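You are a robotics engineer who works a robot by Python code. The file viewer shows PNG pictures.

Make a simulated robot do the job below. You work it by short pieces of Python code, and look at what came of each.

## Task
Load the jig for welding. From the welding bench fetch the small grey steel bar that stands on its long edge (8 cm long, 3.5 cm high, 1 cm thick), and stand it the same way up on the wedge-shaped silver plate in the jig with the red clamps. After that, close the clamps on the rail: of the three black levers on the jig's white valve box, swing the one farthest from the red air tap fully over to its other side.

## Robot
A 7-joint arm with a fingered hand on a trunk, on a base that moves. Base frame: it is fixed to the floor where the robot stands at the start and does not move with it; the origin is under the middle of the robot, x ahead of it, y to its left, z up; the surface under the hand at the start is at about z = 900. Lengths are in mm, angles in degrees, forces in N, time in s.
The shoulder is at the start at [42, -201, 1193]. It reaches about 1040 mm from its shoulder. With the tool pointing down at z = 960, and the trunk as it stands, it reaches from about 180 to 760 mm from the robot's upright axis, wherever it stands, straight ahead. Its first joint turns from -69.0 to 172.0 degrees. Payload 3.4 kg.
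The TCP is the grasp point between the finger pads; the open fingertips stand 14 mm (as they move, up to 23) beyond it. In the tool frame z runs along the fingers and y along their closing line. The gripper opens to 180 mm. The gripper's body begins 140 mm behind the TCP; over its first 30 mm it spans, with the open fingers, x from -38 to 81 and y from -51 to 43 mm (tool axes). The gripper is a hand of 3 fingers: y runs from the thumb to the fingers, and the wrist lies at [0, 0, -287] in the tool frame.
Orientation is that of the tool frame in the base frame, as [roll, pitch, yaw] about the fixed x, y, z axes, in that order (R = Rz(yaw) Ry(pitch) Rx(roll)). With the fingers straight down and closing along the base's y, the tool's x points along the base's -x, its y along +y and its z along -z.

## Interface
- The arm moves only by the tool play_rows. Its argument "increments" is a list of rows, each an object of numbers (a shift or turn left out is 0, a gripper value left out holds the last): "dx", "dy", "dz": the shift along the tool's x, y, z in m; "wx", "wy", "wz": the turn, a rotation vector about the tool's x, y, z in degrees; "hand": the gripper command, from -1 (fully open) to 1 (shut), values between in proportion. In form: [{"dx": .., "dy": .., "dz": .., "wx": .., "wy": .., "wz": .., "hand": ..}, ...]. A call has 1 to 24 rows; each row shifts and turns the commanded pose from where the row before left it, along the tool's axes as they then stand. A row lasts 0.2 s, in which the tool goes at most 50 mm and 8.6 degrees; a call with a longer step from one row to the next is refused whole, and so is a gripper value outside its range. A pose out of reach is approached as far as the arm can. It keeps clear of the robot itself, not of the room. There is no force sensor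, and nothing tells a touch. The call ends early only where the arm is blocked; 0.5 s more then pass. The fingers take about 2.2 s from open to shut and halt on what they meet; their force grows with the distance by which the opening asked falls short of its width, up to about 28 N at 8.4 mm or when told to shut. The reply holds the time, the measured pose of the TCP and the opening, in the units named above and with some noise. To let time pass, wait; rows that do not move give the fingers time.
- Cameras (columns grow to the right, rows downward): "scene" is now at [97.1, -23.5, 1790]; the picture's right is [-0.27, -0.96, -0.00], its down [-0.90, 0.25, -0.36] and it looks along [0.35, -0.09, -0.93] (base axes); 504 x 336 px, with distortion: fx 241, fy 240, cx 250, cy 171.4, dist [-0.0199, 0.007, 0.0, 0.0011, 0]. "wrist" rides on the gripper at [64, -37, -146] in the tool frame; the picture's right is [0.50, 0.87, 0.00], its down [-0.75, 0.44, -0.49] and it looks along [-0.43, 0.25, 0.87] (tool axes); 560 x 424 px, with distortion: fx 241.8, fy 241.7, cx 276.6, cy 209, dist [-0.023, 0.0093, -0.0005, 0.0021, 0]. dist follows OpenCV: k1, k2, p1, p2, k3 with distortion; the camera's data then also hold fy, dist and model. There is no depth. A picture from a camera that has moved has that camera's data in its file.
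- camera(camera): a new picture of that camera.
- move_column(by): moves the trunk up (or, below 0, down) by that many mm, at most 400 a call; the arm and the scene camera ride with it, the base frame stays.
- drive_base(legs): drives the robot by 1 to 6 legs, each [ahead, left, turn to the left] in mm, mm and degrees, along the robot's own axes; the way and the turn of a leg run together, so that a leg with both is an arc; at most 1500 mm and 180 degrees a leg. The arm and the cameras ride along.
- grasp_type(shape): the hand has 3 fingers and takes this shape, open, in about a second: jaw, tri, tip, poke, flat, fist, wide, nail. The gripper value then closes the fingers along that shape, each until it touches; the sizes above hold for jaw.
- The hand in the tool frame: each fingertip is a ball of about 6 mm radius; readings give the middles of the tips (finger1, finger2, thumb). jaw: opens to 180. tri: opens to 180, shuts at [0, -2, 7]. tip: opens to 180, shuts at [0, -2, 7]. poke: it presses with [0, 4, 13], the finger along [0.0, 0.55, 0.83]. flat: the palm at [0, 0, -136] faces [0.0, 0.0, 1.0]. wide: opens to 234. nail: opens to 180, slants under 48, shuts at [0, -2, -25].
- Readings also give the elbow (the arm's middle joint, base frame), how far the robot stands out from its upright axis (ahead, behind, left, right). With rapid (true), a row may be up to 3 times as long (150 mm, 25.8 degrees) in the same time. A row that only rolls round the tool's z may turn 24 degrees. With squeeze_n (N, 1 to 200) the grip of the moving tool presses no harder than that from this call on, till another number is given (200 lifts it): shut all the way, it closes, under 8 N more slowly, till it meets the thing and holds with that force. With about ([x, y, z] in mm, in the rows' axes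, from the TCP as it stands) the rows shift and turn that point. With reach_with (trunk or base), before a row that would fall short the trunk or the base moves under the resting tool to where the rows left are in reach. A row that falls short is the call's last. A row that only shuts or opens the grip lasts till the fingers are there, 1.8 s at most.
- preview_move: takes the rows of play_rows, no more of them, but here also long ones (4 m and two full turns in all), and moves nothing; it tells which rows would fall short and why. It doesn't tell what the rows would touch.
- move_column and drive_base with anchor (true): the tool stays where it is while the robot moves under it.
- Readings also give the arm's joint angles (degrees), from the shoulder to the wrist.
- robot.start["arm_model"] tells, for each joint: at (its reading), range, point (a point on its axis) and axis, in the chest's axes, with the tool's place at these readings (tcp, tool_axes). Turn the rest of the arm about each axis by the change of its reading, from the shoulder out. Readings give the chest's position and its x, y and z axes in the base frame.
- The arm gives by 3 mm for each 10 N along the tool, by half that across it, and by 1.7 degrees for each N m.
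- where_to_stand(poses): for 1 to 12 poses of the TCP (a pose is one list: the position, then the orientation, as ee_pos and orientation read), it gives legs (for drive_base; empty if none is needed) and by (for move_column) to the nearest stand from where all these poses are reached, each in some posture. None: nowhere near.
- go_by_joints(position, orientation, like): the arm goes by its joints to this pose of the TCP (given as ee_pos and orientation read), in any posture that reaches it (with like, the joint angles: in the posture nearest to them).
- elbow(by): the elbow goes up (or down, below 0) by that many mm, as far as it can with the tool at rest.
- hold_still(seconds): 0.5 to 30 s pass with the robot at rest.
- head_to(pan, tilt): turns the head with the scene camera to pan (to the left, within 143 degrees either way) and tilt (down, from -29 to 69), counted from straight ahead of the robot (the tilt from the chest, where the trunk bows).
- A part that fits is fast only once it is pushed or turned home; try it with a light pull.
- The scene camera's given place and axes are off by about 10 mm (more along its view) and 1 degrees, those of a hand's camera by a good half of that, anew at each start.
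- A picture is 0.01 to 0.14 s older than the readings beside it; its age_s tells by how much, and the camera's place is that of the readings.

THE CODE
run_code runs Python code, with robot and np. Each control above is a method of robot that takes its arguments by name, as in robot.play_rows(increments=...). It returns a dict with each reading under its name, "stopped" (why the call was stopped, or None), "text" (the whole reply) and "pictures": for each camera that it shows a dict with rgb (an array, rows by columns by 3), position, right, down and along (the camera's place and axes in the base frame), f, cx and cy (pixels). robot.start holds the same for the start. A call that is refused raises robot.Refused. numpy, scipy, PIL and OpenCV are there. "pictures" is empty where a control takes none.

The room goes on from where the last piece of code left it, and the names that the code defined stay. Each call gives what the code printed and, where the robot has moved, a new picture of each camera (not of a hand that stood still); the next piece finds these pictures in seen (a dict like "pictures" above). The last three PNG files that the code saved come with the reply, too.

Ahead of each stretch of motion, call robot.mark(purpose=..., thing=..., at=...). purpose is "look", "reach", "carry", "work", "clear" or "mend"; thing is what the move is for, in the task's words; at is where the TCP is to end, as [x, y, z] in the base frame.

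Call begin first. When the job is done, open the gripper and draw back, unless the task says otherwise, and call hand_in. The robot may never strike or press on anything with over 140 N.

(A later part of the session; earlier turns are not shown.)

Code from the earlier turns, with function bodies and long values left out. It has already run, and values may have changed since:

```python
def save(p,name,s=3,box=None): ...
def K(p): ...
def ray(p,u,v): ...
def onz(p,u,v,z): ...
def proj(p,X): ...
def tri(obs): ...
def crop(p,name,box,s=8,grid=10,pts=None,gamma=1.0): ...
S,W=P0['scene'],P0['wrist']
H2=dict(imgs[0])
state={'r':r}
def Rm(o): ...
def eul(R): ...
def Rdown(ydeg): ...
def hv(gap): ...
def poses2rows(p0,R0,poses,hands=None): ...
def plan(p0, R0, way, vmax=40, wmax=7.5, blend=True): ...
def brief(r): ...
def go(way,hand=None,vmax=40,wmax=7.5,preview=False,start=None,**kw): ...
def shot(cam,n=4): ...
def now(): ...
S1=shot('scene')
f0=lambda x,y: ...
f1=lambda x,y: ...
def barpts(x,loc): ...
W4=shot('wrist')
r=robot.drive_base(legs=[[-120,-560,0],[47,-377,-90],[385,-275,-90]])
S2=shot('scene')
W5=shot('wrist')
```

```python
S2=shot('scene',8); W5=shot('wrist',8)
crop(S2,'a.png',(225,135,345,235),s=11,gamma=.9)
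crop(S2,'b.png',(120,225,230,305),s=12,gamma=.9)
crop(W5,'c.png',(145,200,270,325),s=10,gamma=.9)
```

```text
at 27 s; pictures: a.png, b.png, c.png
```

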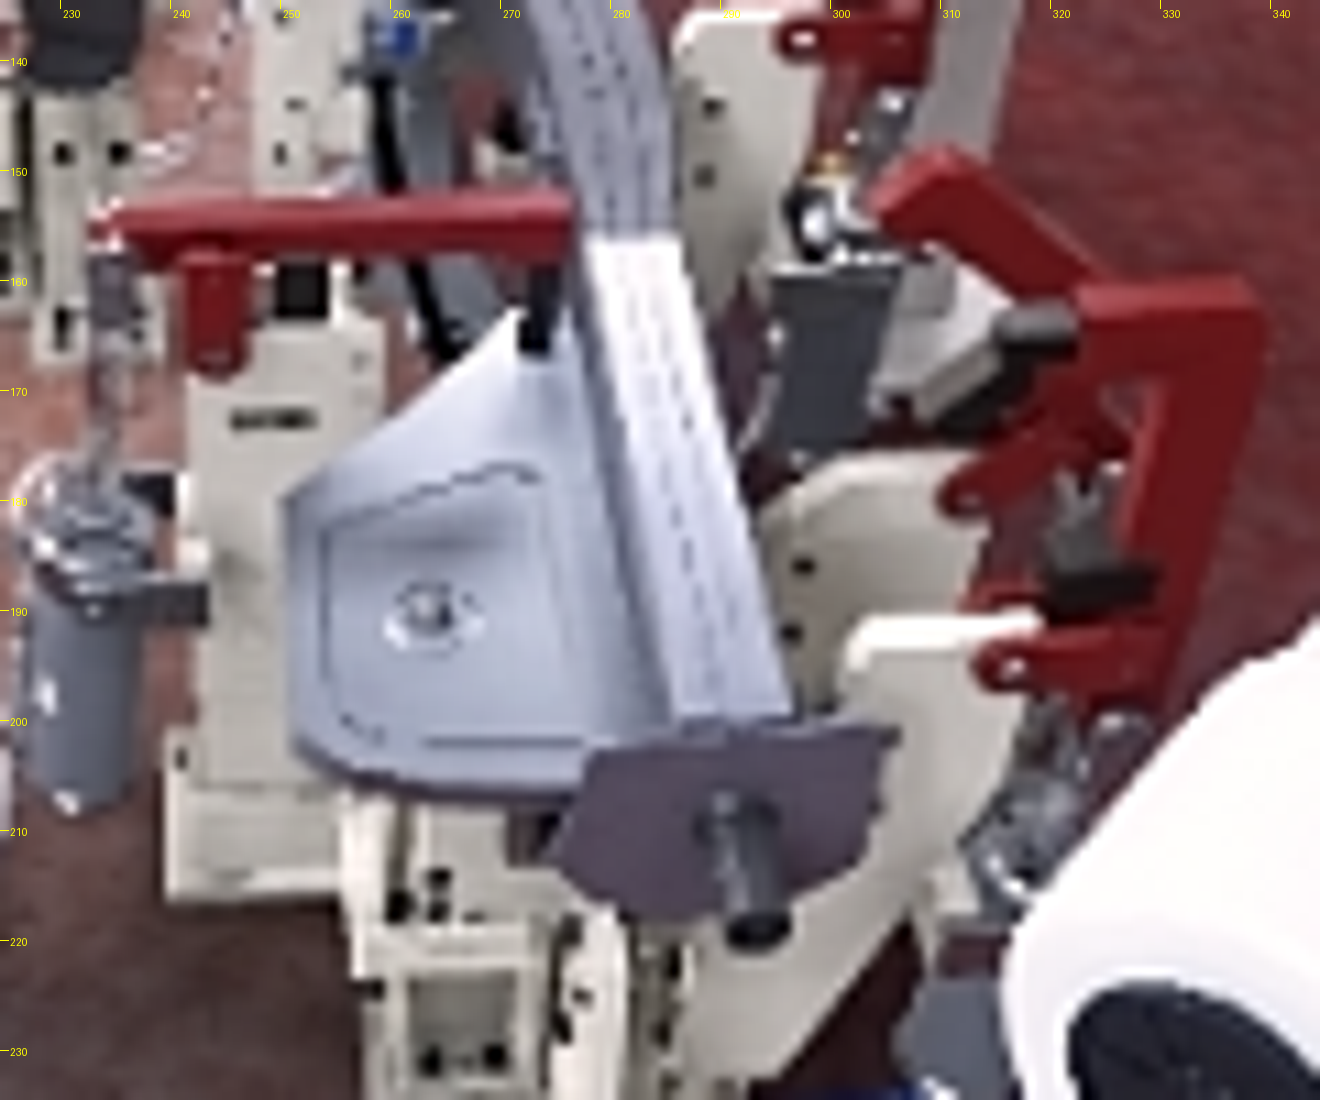

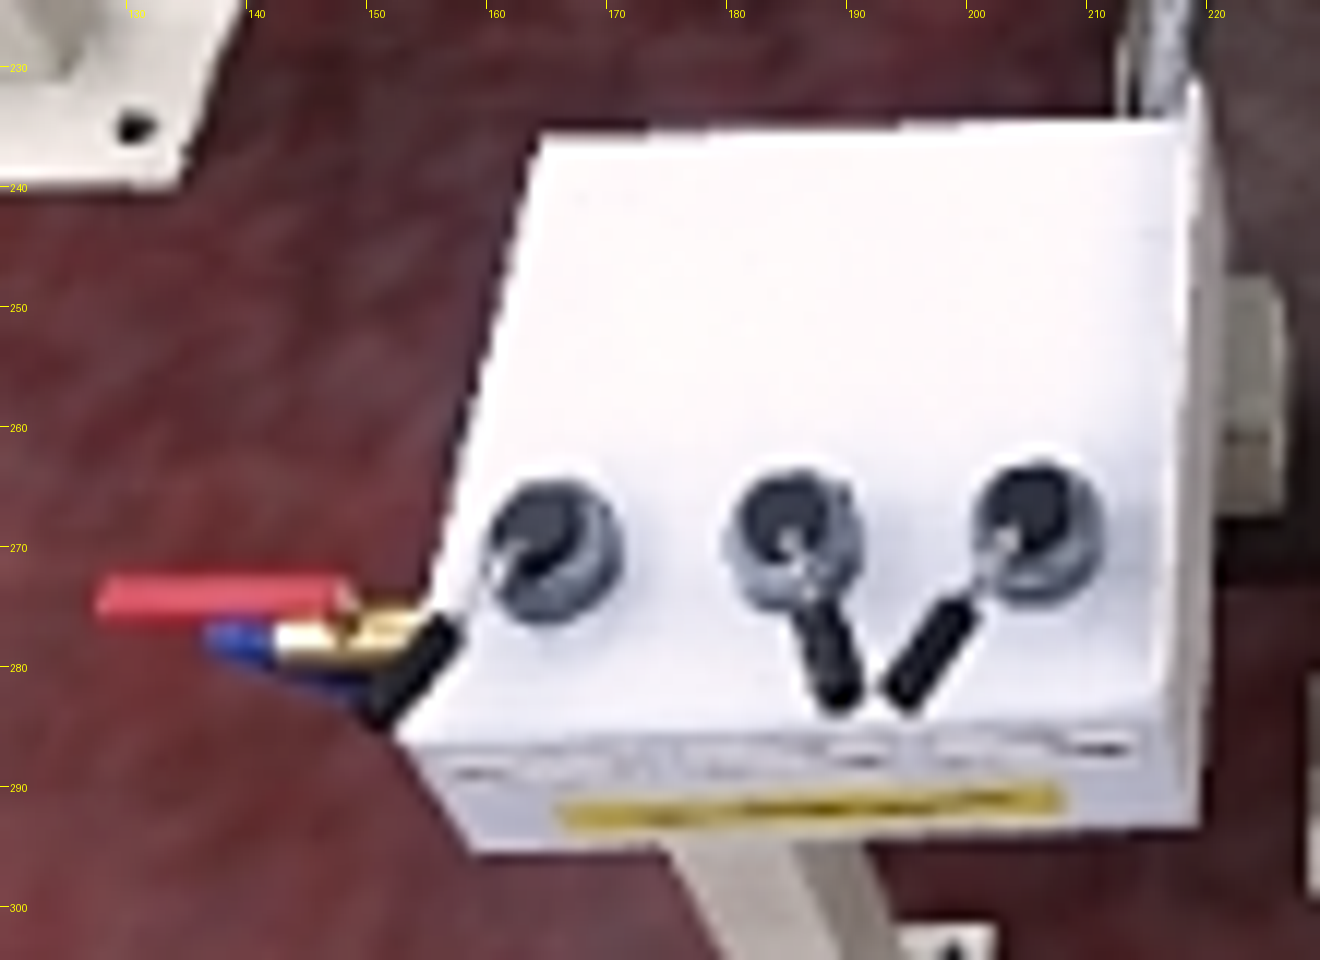

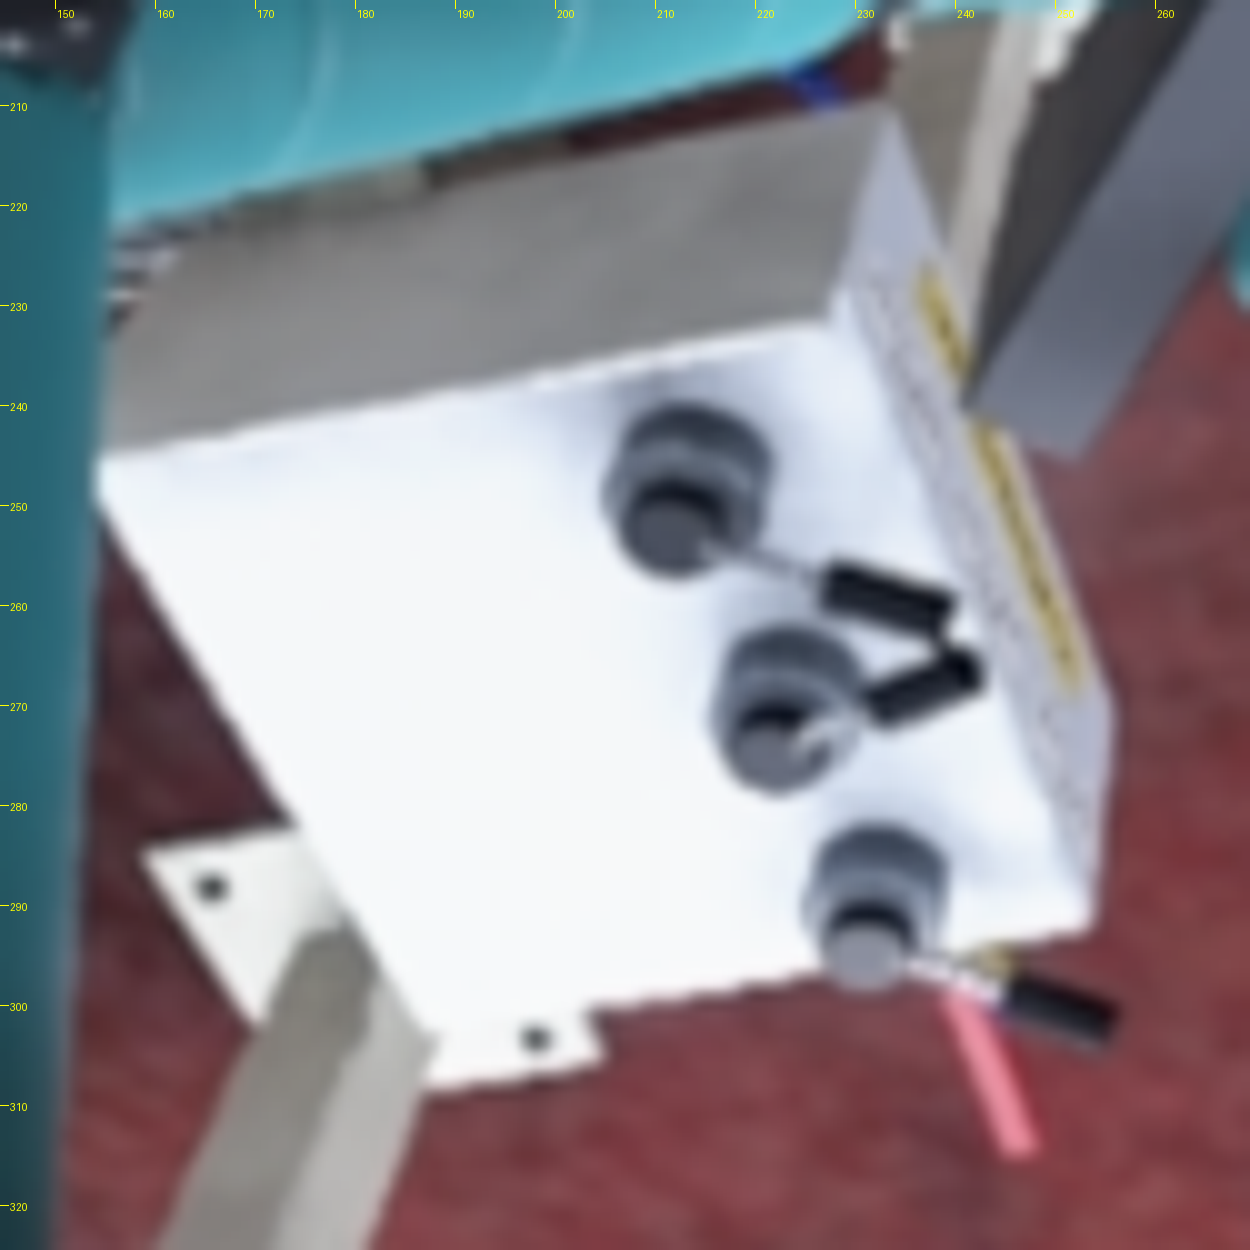

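```python
F={'hub3':[(S2,205.2,266.7),(W5,211,253)],'hub2':[(S2,185,267.5),(W5,221.7,275.2)],'hub1':[(S2,164.3,268.5),(W5,230.8,295.2)],
'tip3':[(S2,194.3,282.6),(W5,239.3,261.2)],'root3':[(S2,199.5,275.2),(W5,227,257.5)],'tip2':[(S2,189.7,282.7),(W5,242,266)],'tip1':[(S2,150.7,284),(W5,255.7,302)],
'boxFL':[(S2,152.5,286.3),(W5,253.7,292.3)],'boxFRb':[(S2,219.5,293),(W5,233.3,209.5)],'tap':[(S2,127.5,274.3),(W5,246.7,315)],
'pin':[(S2,263.3,190),(W5,1,231)],'tube':[(S2,293.5,218),(W5,36,150)]}
for n,o in F.items():
    X,e=tri(o); print(n,X.round(1),e)
print('pin H2',tri([(S2,263.3,190),(H2,296.5,133.5)]),'tube',tri([(S2,293.5,218),(H2,302,147.5)]),'hub3',tri([(S2,205.2,266.7),(H2,248.7,159.5)]))
crop(W5,'a.png',(0,100,130,300),s=6,gamma=.8)
```

```text
hub3 [-1417.7 -1117.7   751.8] [0.1, 0.1]
hub2 [-1407.5 -1208.8   757.7] [0.8, 0.8]
hub1 [-1399.2 -1302.1   760.6] [0.3, 0.3]
tip3 [-1334.4 -1149.5   768.8] [1.8, 1.8]
root3 [-1370.3 -1134.2   763. ] [1.7, 1.7]
tip2 [-1331.  -1168.5   771.2] [3.1, 3.1]
tip1 [-1319.9 -1335.8   772.8] [2.9, 2.9]
boxFL [-1332.9 -1347.7   718.1] [2.1, 2.1]
boxFRb [-1357.  -1057.5   601.5] [1.8, 1.8]
tap [-1391.9 -1492.8   700.6] [1.8, 1.8]
pin [-1729.4  -851.6   945. ] [1.5, 1.5]
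tube [-1571.7  -715.6   929.3] [1.2, 1.2]
pin H2 (array([-1724.27281664,  -851.41352137,   951.21957912]), [0.8, 0.8]) tube (array([-1566.65849581,  -717.18123895,   935.27226839]), [1.8, 1.8]) hub3 (array([-1421.89532094, -1119.40904229,   743.38119056]), [0.1, 0.1])
at 27 s; pictures: a.png
```

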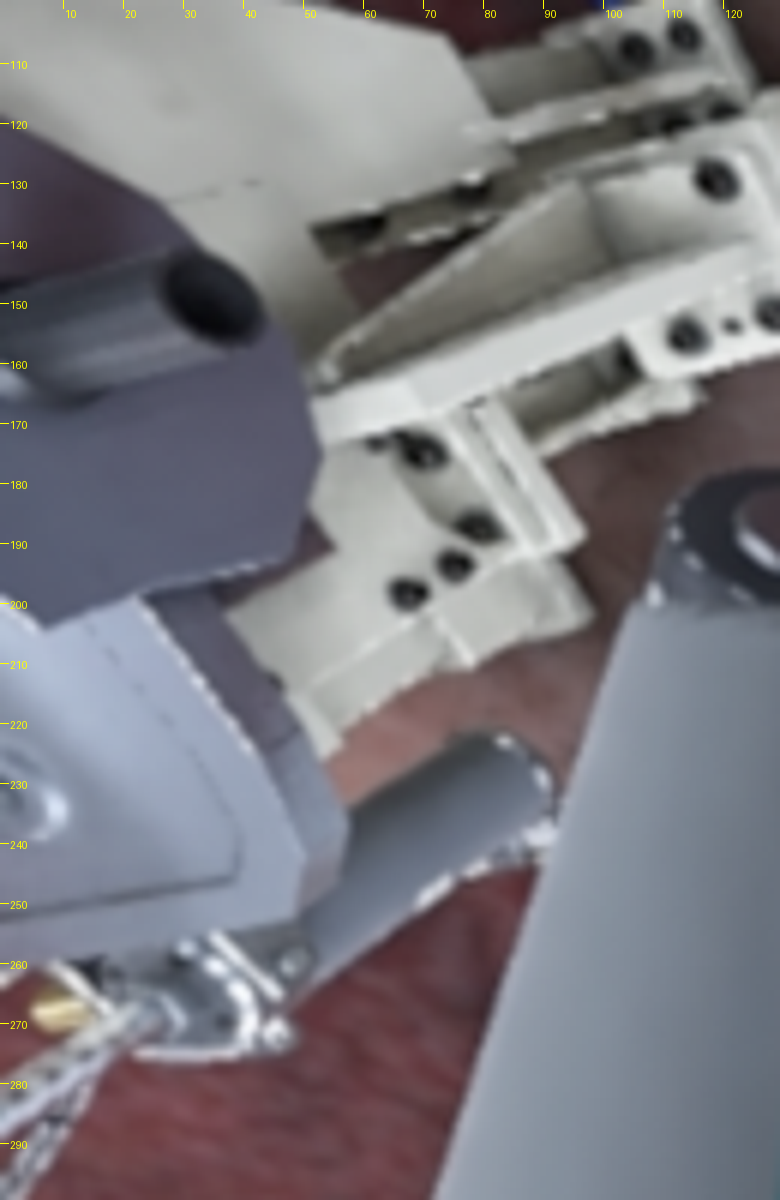

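```python
print('cable',[onz(S2,u/3,v/3,5)[:2].round().tolist() for u,v in[(752,880),(757,915),(790,938),(850,950),(900,975),(940,1003)]])
print('cable w',[onz(W5,u/2.5,v/2.5,5)[:2].round().tolist() for u,v in[(540,345),(548,290),(543,200),(560,110),(605,25)]])
print('post foot',[onz(S2,u/3,v/3,10)[:2].round().tolist() for u,v in[(543,968),(604,967),(608,908)]])
print('jig feet',[onz(S2,u/3,v/3,10)[:2].round().tolist() for u,v in[(690,897),(838,892),(897,935),(1142,921)]])
print('plate',[onz(S2,u,v,945)[:2].round().tolist() for u,v in[(250,180),(251,202),(256,205),(278,205),(281,202),(276,163),(271,162),(254,183),(254,199),(271,177),(277,201)]])
pl=[-1690,-820,980]+eul(Rdown(-90)); 
for yd in (0,90,180,-90,-40):
    print(yd,robot.where_to_stand(poses=[[-1720,-800,1100]+eul(Rdown(yd)),[-1720,-800,975]+eul(Rdown(yd))])['text'])
```

```text
cable [[-1587.0, -913.0], [-1509.0, -900.0], [-1462.0, -824.0], [-1440.0, -689.0], [-1393.0, -582.0], [-1341.0, -503.0]]
cable w [[-1514.0, -925.0], [-1467.0, -818.0], [-1434.0, -654.0], [-1365.0, -516.0], [-1257.0, -408.0]]
post foot [[-1384.0, -1373.0], [-1390.0, -1238.0], [-1513.0, -1249.0]]
jig feet [[-1542.0, -1059.0], [-1563.0, -709.0], [-1472.0, -580.0], [-1514.0, -11.0]]
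plate [[-1802.0, -919.0], [-1651.0, -910.0], [-1633.0, -886.0], [-1635.0, -783.0], [-1654.0, -767.0], [-1943.0, -776.0], [-1951.0, -804.0], [-1780.0, -898.0], [-1670.0, -896.0], [-1827.0, -808.0], [-1660.0, -786.0]]
0 legs: [[375.0, 0.0, 0.0]]
by: 0.0
90 legs: [[375.0, 0.0, 0.0]]
by: 0.0
180 legs: [[375.0, 0.0, 0.0]]
by: 0.0
-90 legs: [[375.0, 0.0, 0.0]]
by: 0.0
-40 legs: [[375.0, 0.0, 0.0]]
by: 0.0
at 27 s; pictures: scene, wrist
```

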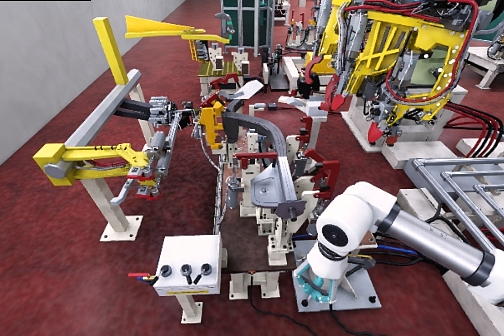

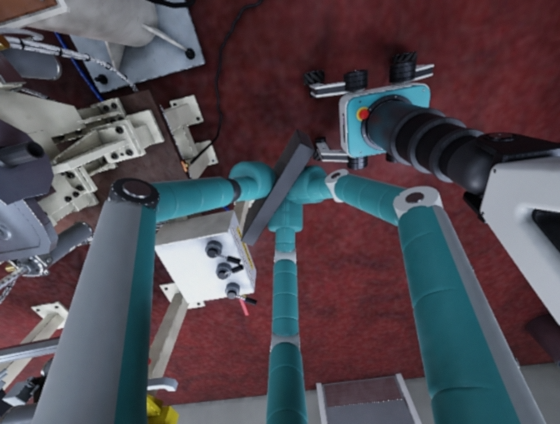

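```python
robot.mark(purpose="carry",thing="steel bar",at=[-1484,-937,1188])
r=robot.drive_base(legs=[[300,-6,20.4]]); state['r']=r; brief(r)
r=robot.head_to(pan=-5,tilt=60); state['r']=r
S3=shot('scene',8); W6=shot('wrist',8); save(S3,'a.png'); save(W6,'b.png',2.5)
```

```text
{'stopped': None, 'clock': 29.4, 'ee_pos': [-1479.9, -933.5, 1187.3], 'orientation': [179.8, 0.1, 71.4], 'finger_gap': 18.3, 'fingertips': [[3.4, 6.2, 3.4], [-2.9, 6.2, 3.5], [-0.3, -10.0, 3.2]], 'joint angles': [-21.4, 134.0, 52.2, 108.4, -47.6, 92.1, 88.7], 'elbow': [-1394.7, -588.7, 1444.3], 'robot x, y, heading': [-1055.5, -948.4, -158.4], 'stands out': [488.0, 284.0, 267.0, 551.0], 'trunk travel left (down, up)': [-300.0, 243.0]}
at 31 s; pictures: scene, wrist, a.png, b.png
```

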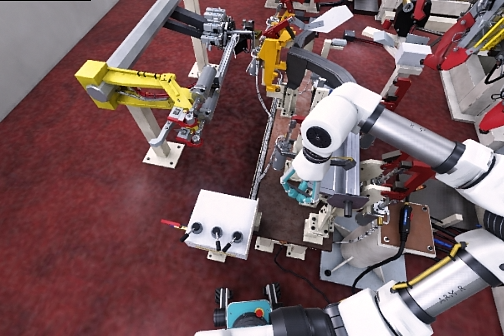

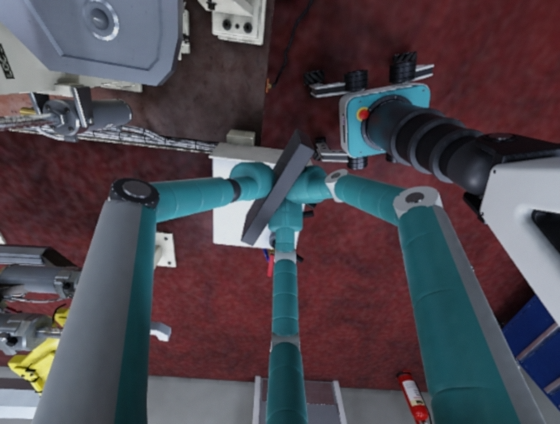

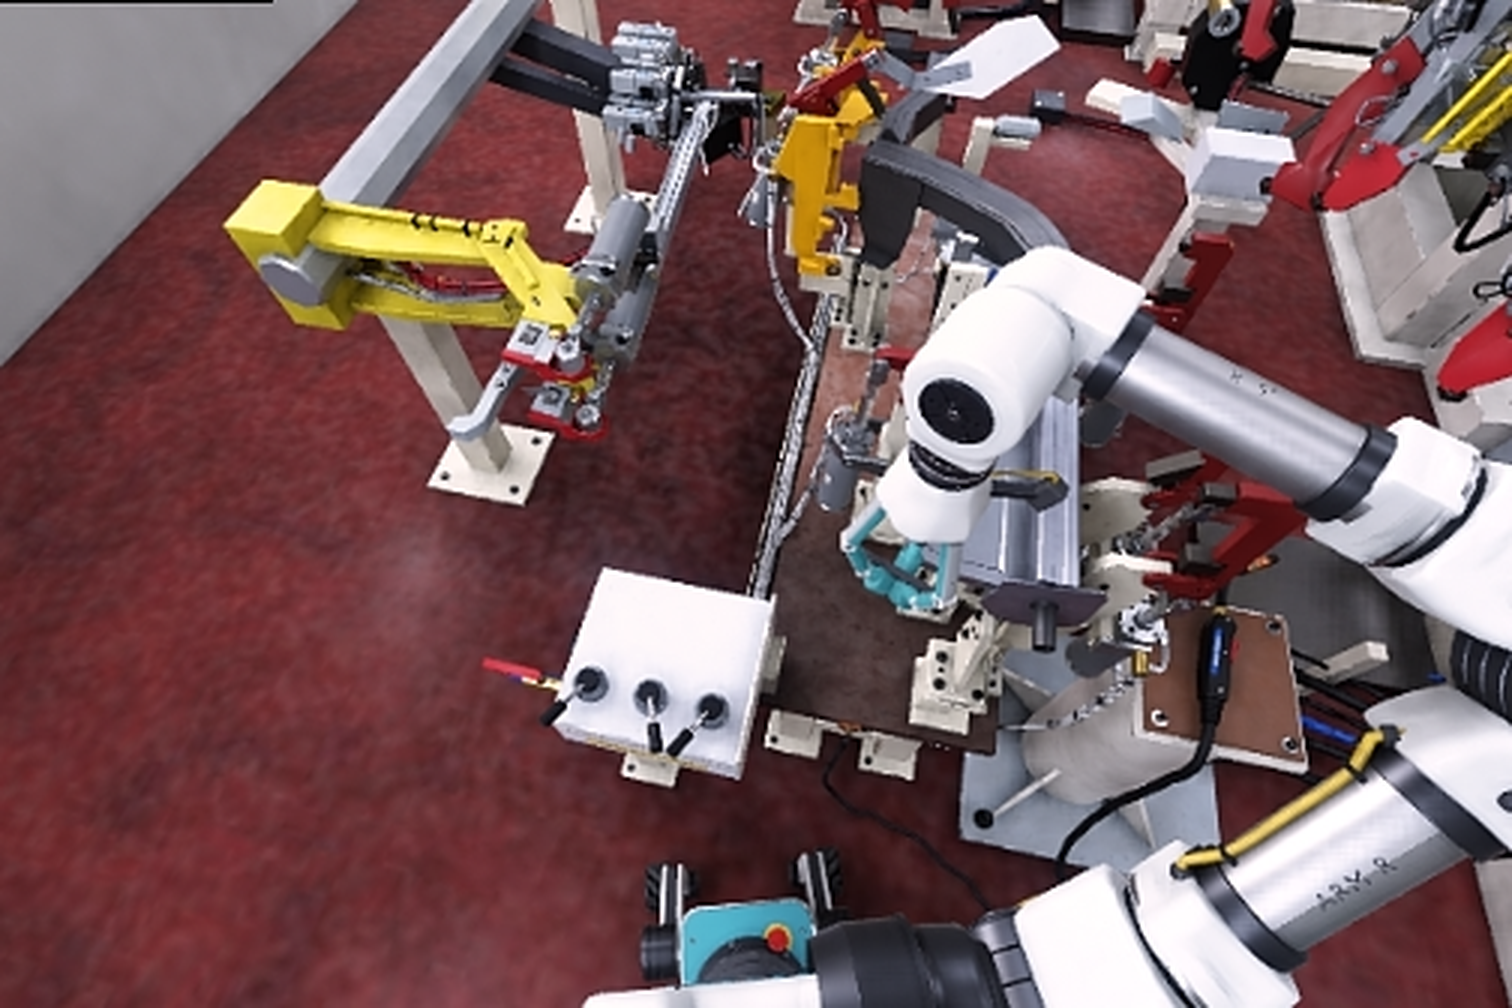

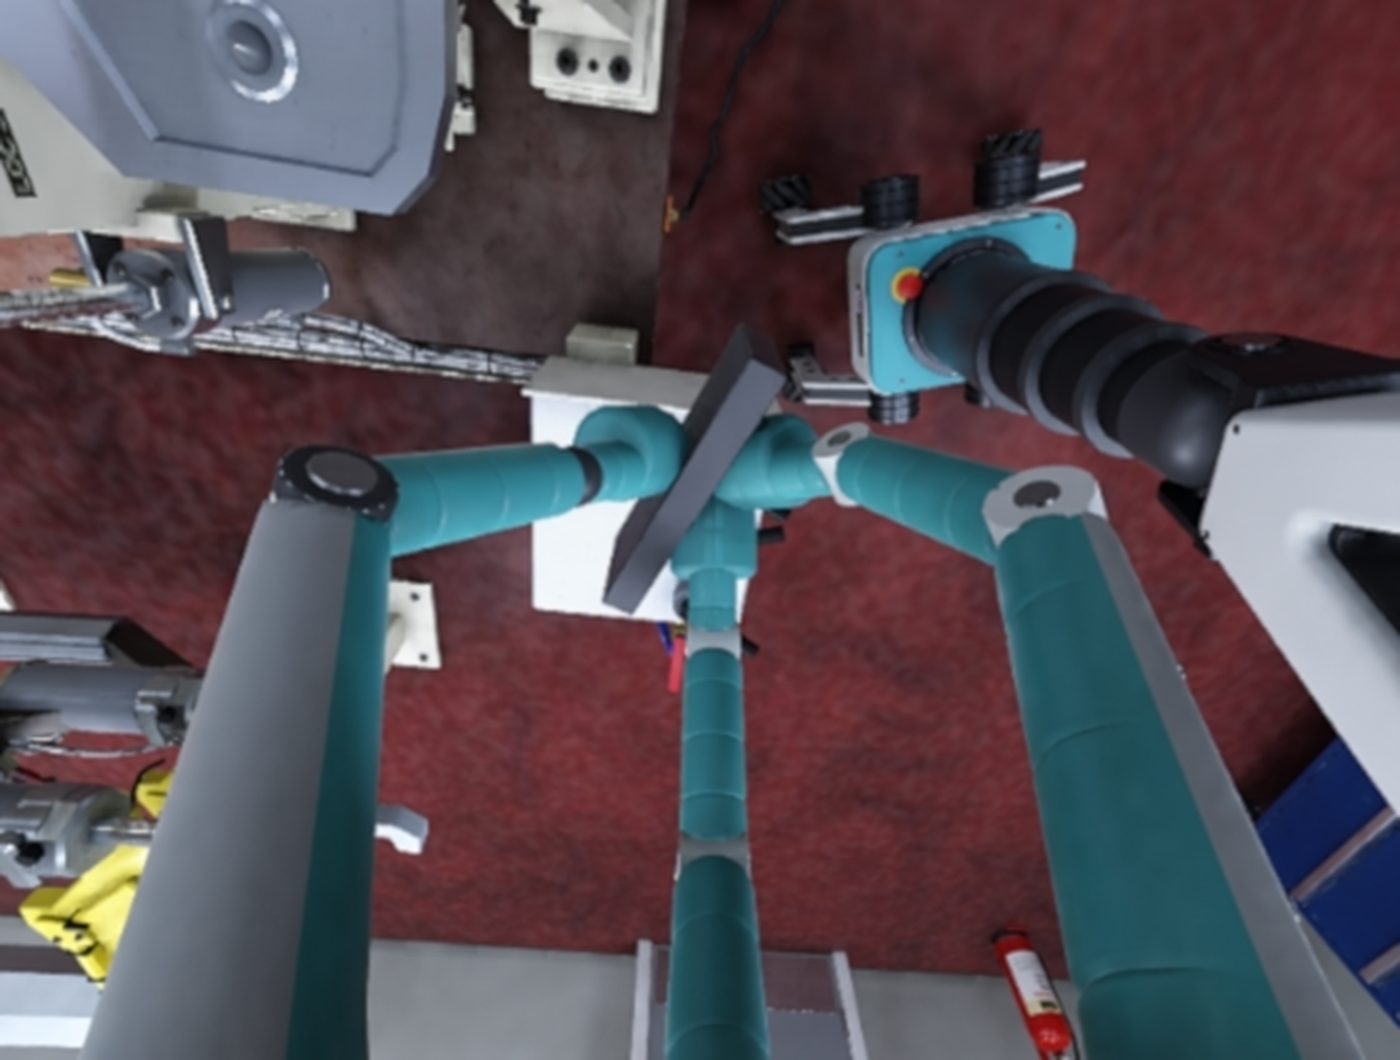

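```python
crop(W6,'a.png',(0,0,200,100),s=7,gamma=.9)
crop(S3,'b.png',(170,180,270,270),s=12,gamma=.9)
crop(S3,'c.png',(290,120,420,230),s=9,gamma=.9)
G={'inner far L':[(S2,253.7,183),(W6,62,55.5)],'inner near L':[(S2,254,198.5),(W5,39,246),(W6,148,69.5)],'outer near L':[(W5,49,252),(W6,158,85.3)],'pin':[(S2,263.3,190),(W6,98,17),(W5,1,231)],'outer far L':[(S2,250,180),(W6,49,70)]}
for n,o in G.items():
    X,e=tri(o); print(n,X.round(1),e)
```

```text
inner far L [-1807.1  -899.8   917.7] [0.1, 0.1]
inner near L [-1668.6  -894.    950.3] [2.4, 0.5, 2.8]
outer near L [-1653.4  -908.8   954.1] [0.8, 0.8]
pin [-1727.6  -848.7   947.4] [2.2, 5.2, 3.8]
outer far L [-1824.3  -921.1   924.2] [1.5, 1.5]
at 31 s; pictures: a.png, b.png, c.png
```

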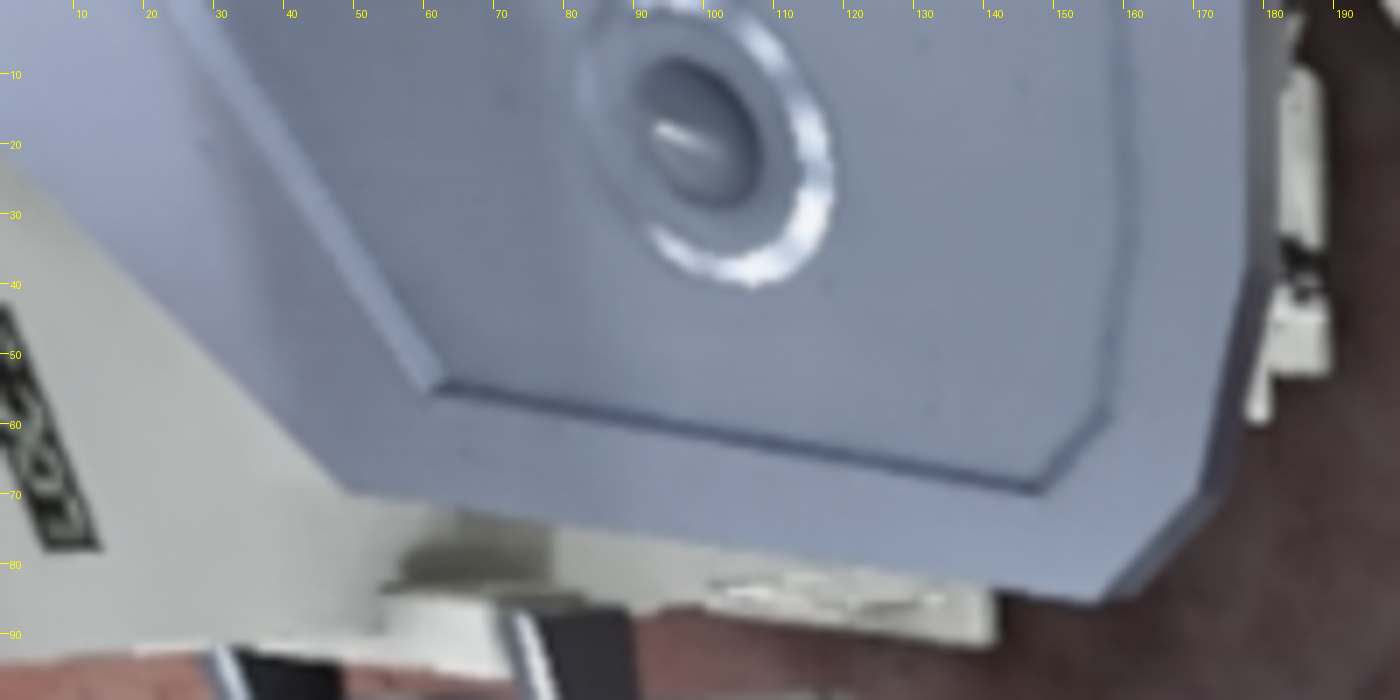

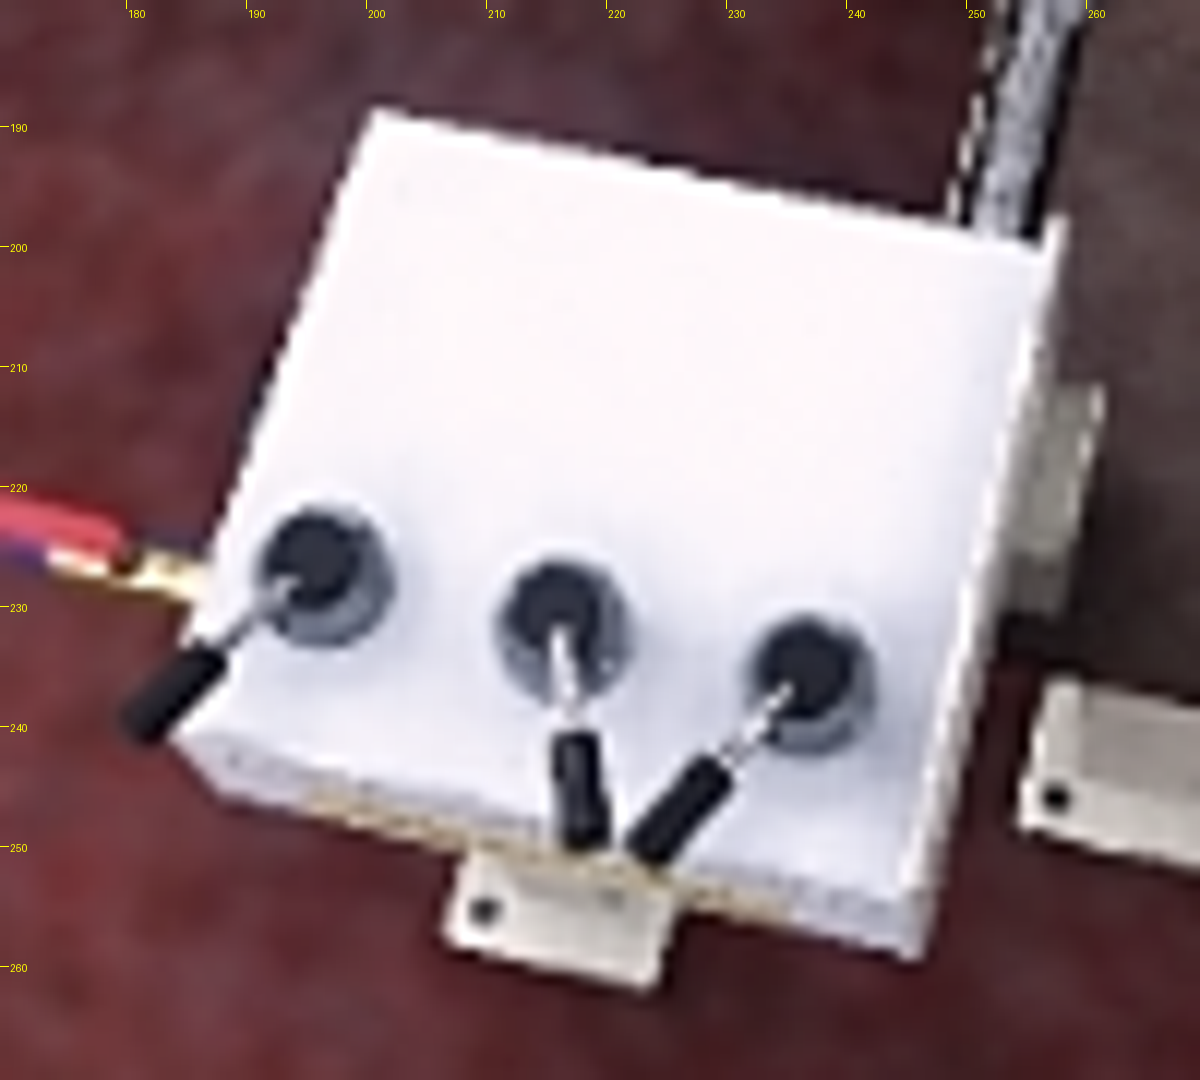

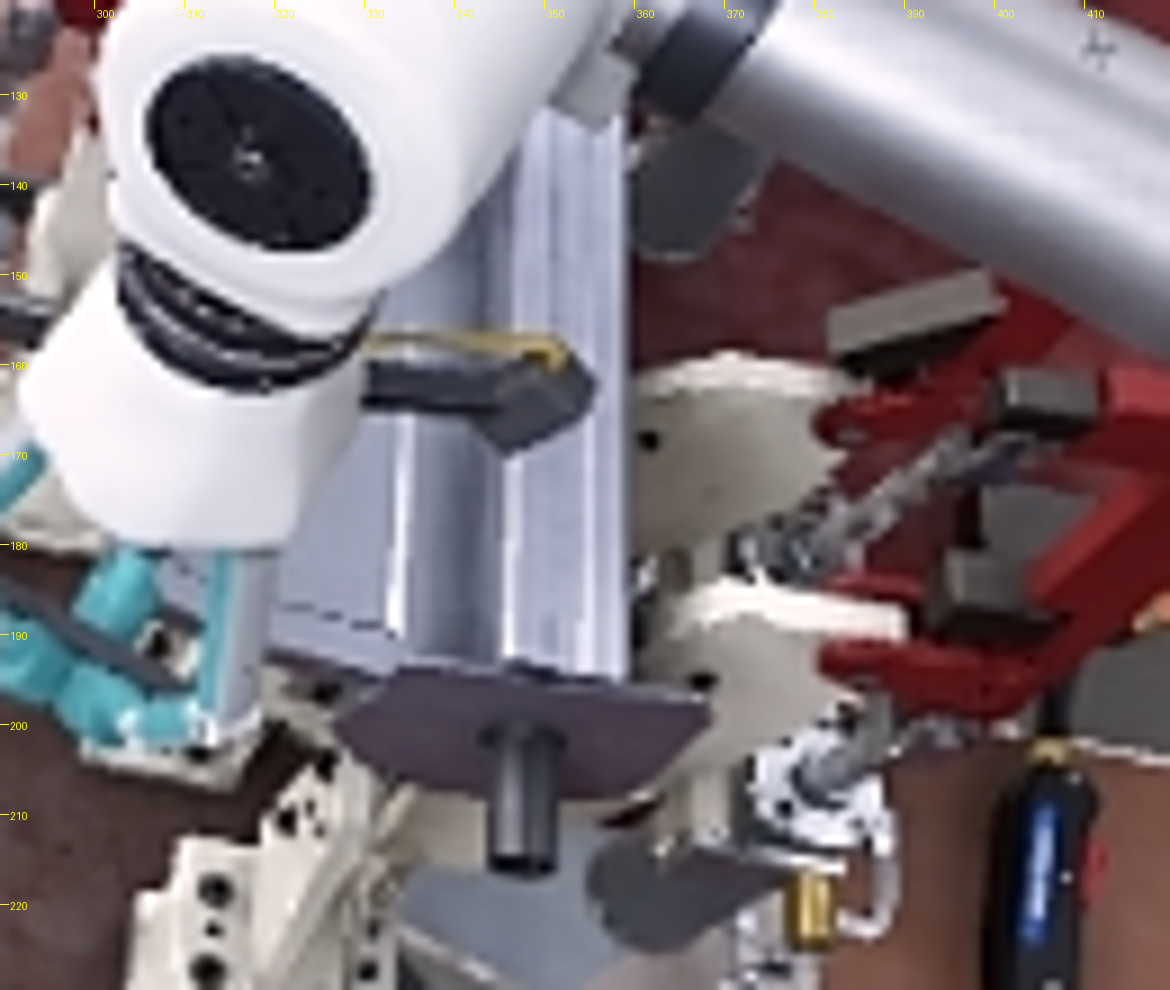

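```python
Rp=Rdown(4)
print(robot.preview_move(increments=poses2rows(*now(),[([-1680,-835,1080],Rp),([-1685,-840,975],Rp)]))['text'])
robot.mark(purpose="carry",thing="steel bar",at=[-1680,-835,1075])
r=go([([-1620,-860,1150],Rdown(-3)),([-1680,-835,1075],Rp)],vmax=35)
W7=shot('wrist',8); S4=shot('scene',4); save(W7,'a.png',2.5); save(S4,'b.png')
```

```text
every row is in reach
fingertips at the last pose, as now bent (base frame): [[-1679.0, -835.0, 972.0], [-1678.0, -842.0, 972.0], [-1695.0, -840.0, 971.0]]
{'stopped': None, 'clock': 32.8, 'ee_pos': [-1679.0, -834.2, 1075.0], 'orientation': [180.0, 0.0, 93.8], 'finger_gap': 18.3, 'fingertips': [[3.4, 6.2, 3.4], [-2.9, 6.2, 3.5], [-0.3, -10.0, 3.2]], 'joint angles': [-38.5, 125.4, 46.6, 87.8, -65.0, 89.3, 40.7], 'elbow': [-1446.1, -564.4, 1353.9], 'robot x, y, heading': [-1055.4, -948.4, -158.5], 'stands out': [608.0, 284.0, 267.0, 590.0], 'trunk travel left (down, up)': [-300.0, 243.0]}
at 33 s; pictures: scene, wrist, a.png, b.png
```

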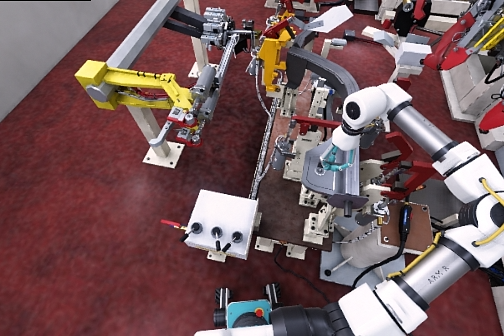

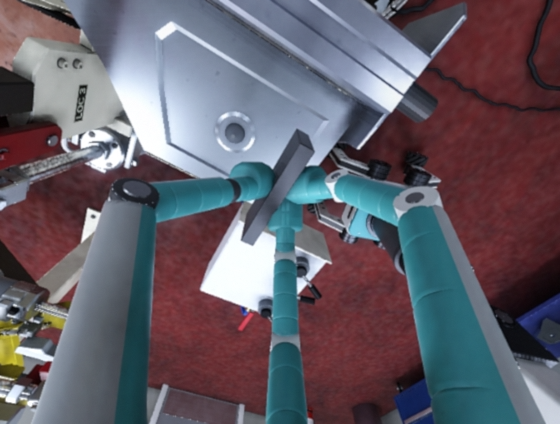

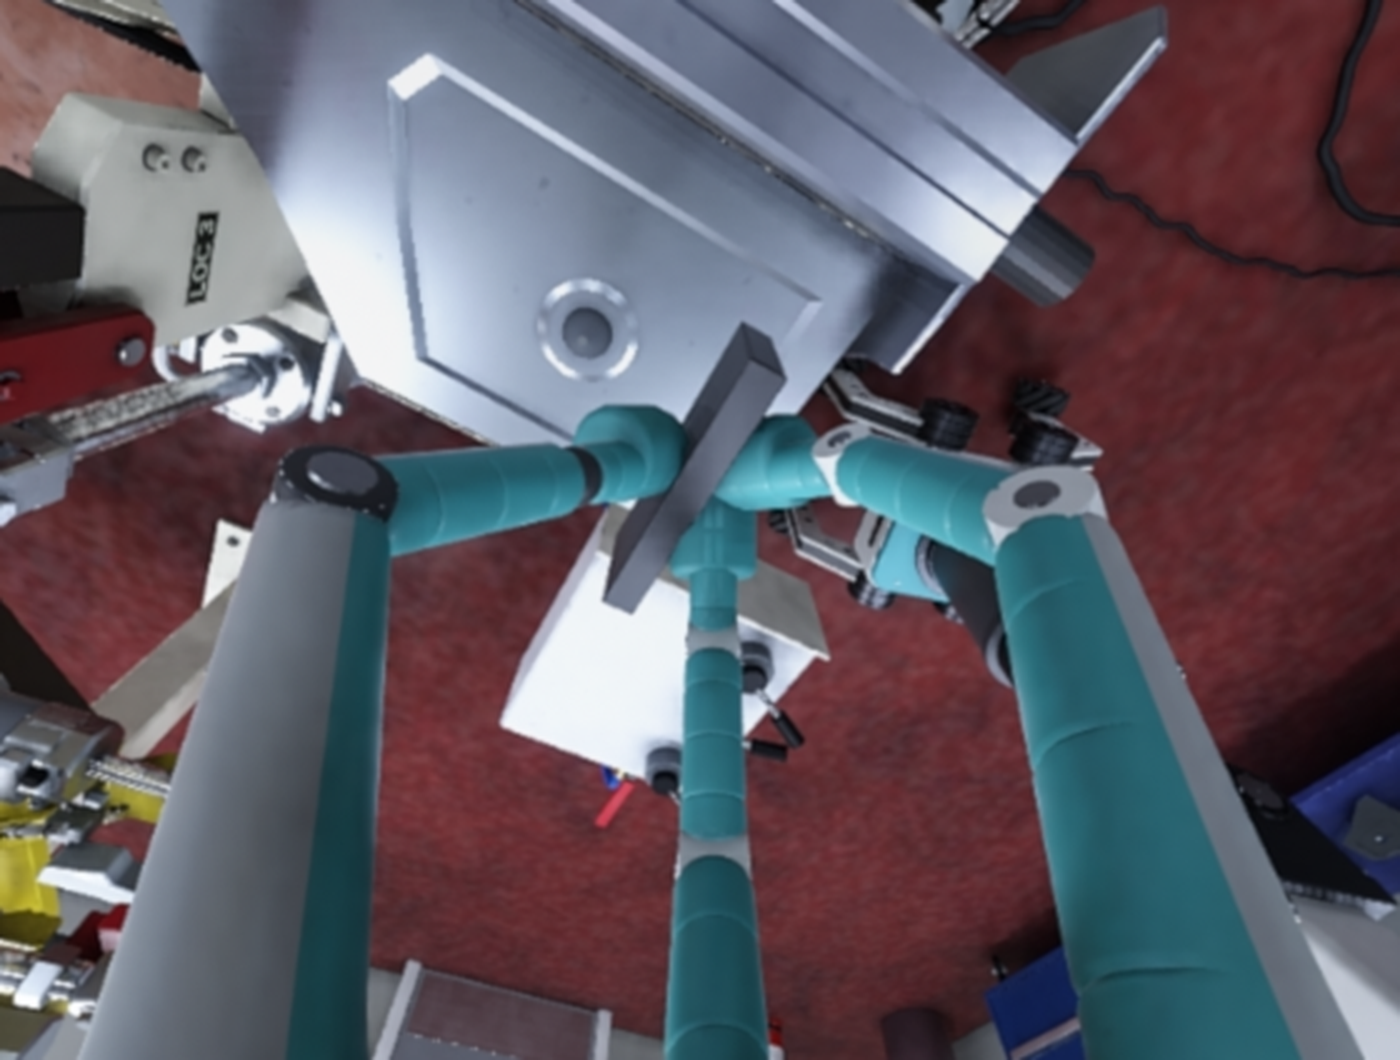

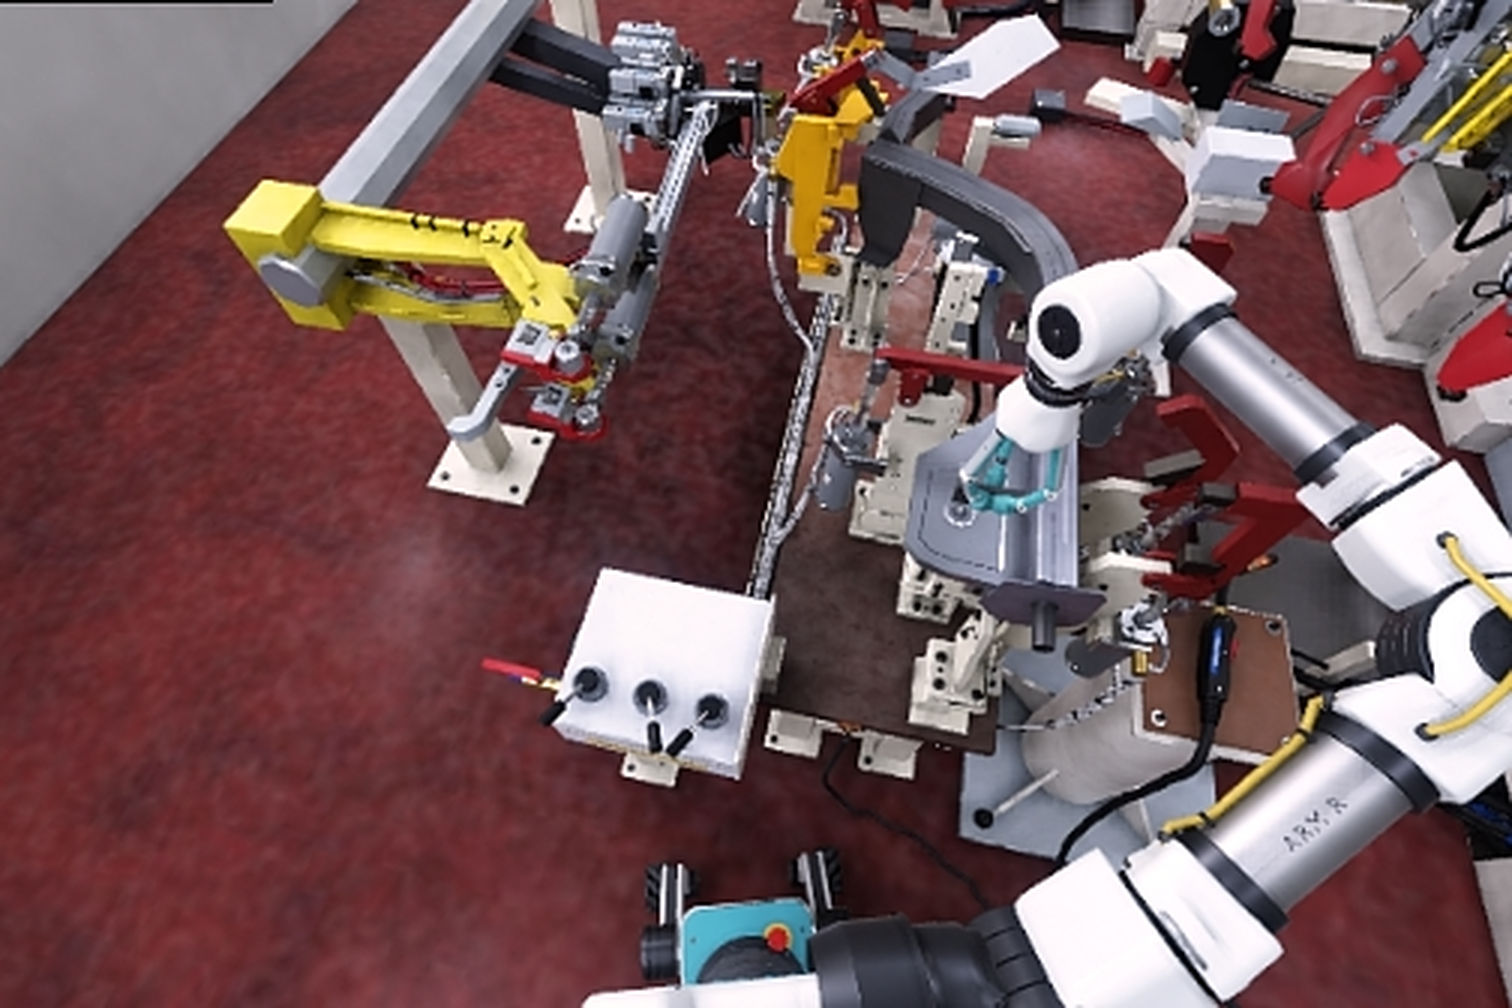

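```python
crop(W7,'a.png',(130,10,350,190),s=6,gamma=1.2)
crop(S4,'b.png',(295,135,355,205),s=16,gamma=1.0)
crop(W7,'c.png',(190,230,340,340),s=9,gamma=1.0)
```

```text
at 33 s; pictures: a.png, b.png, c.png
```

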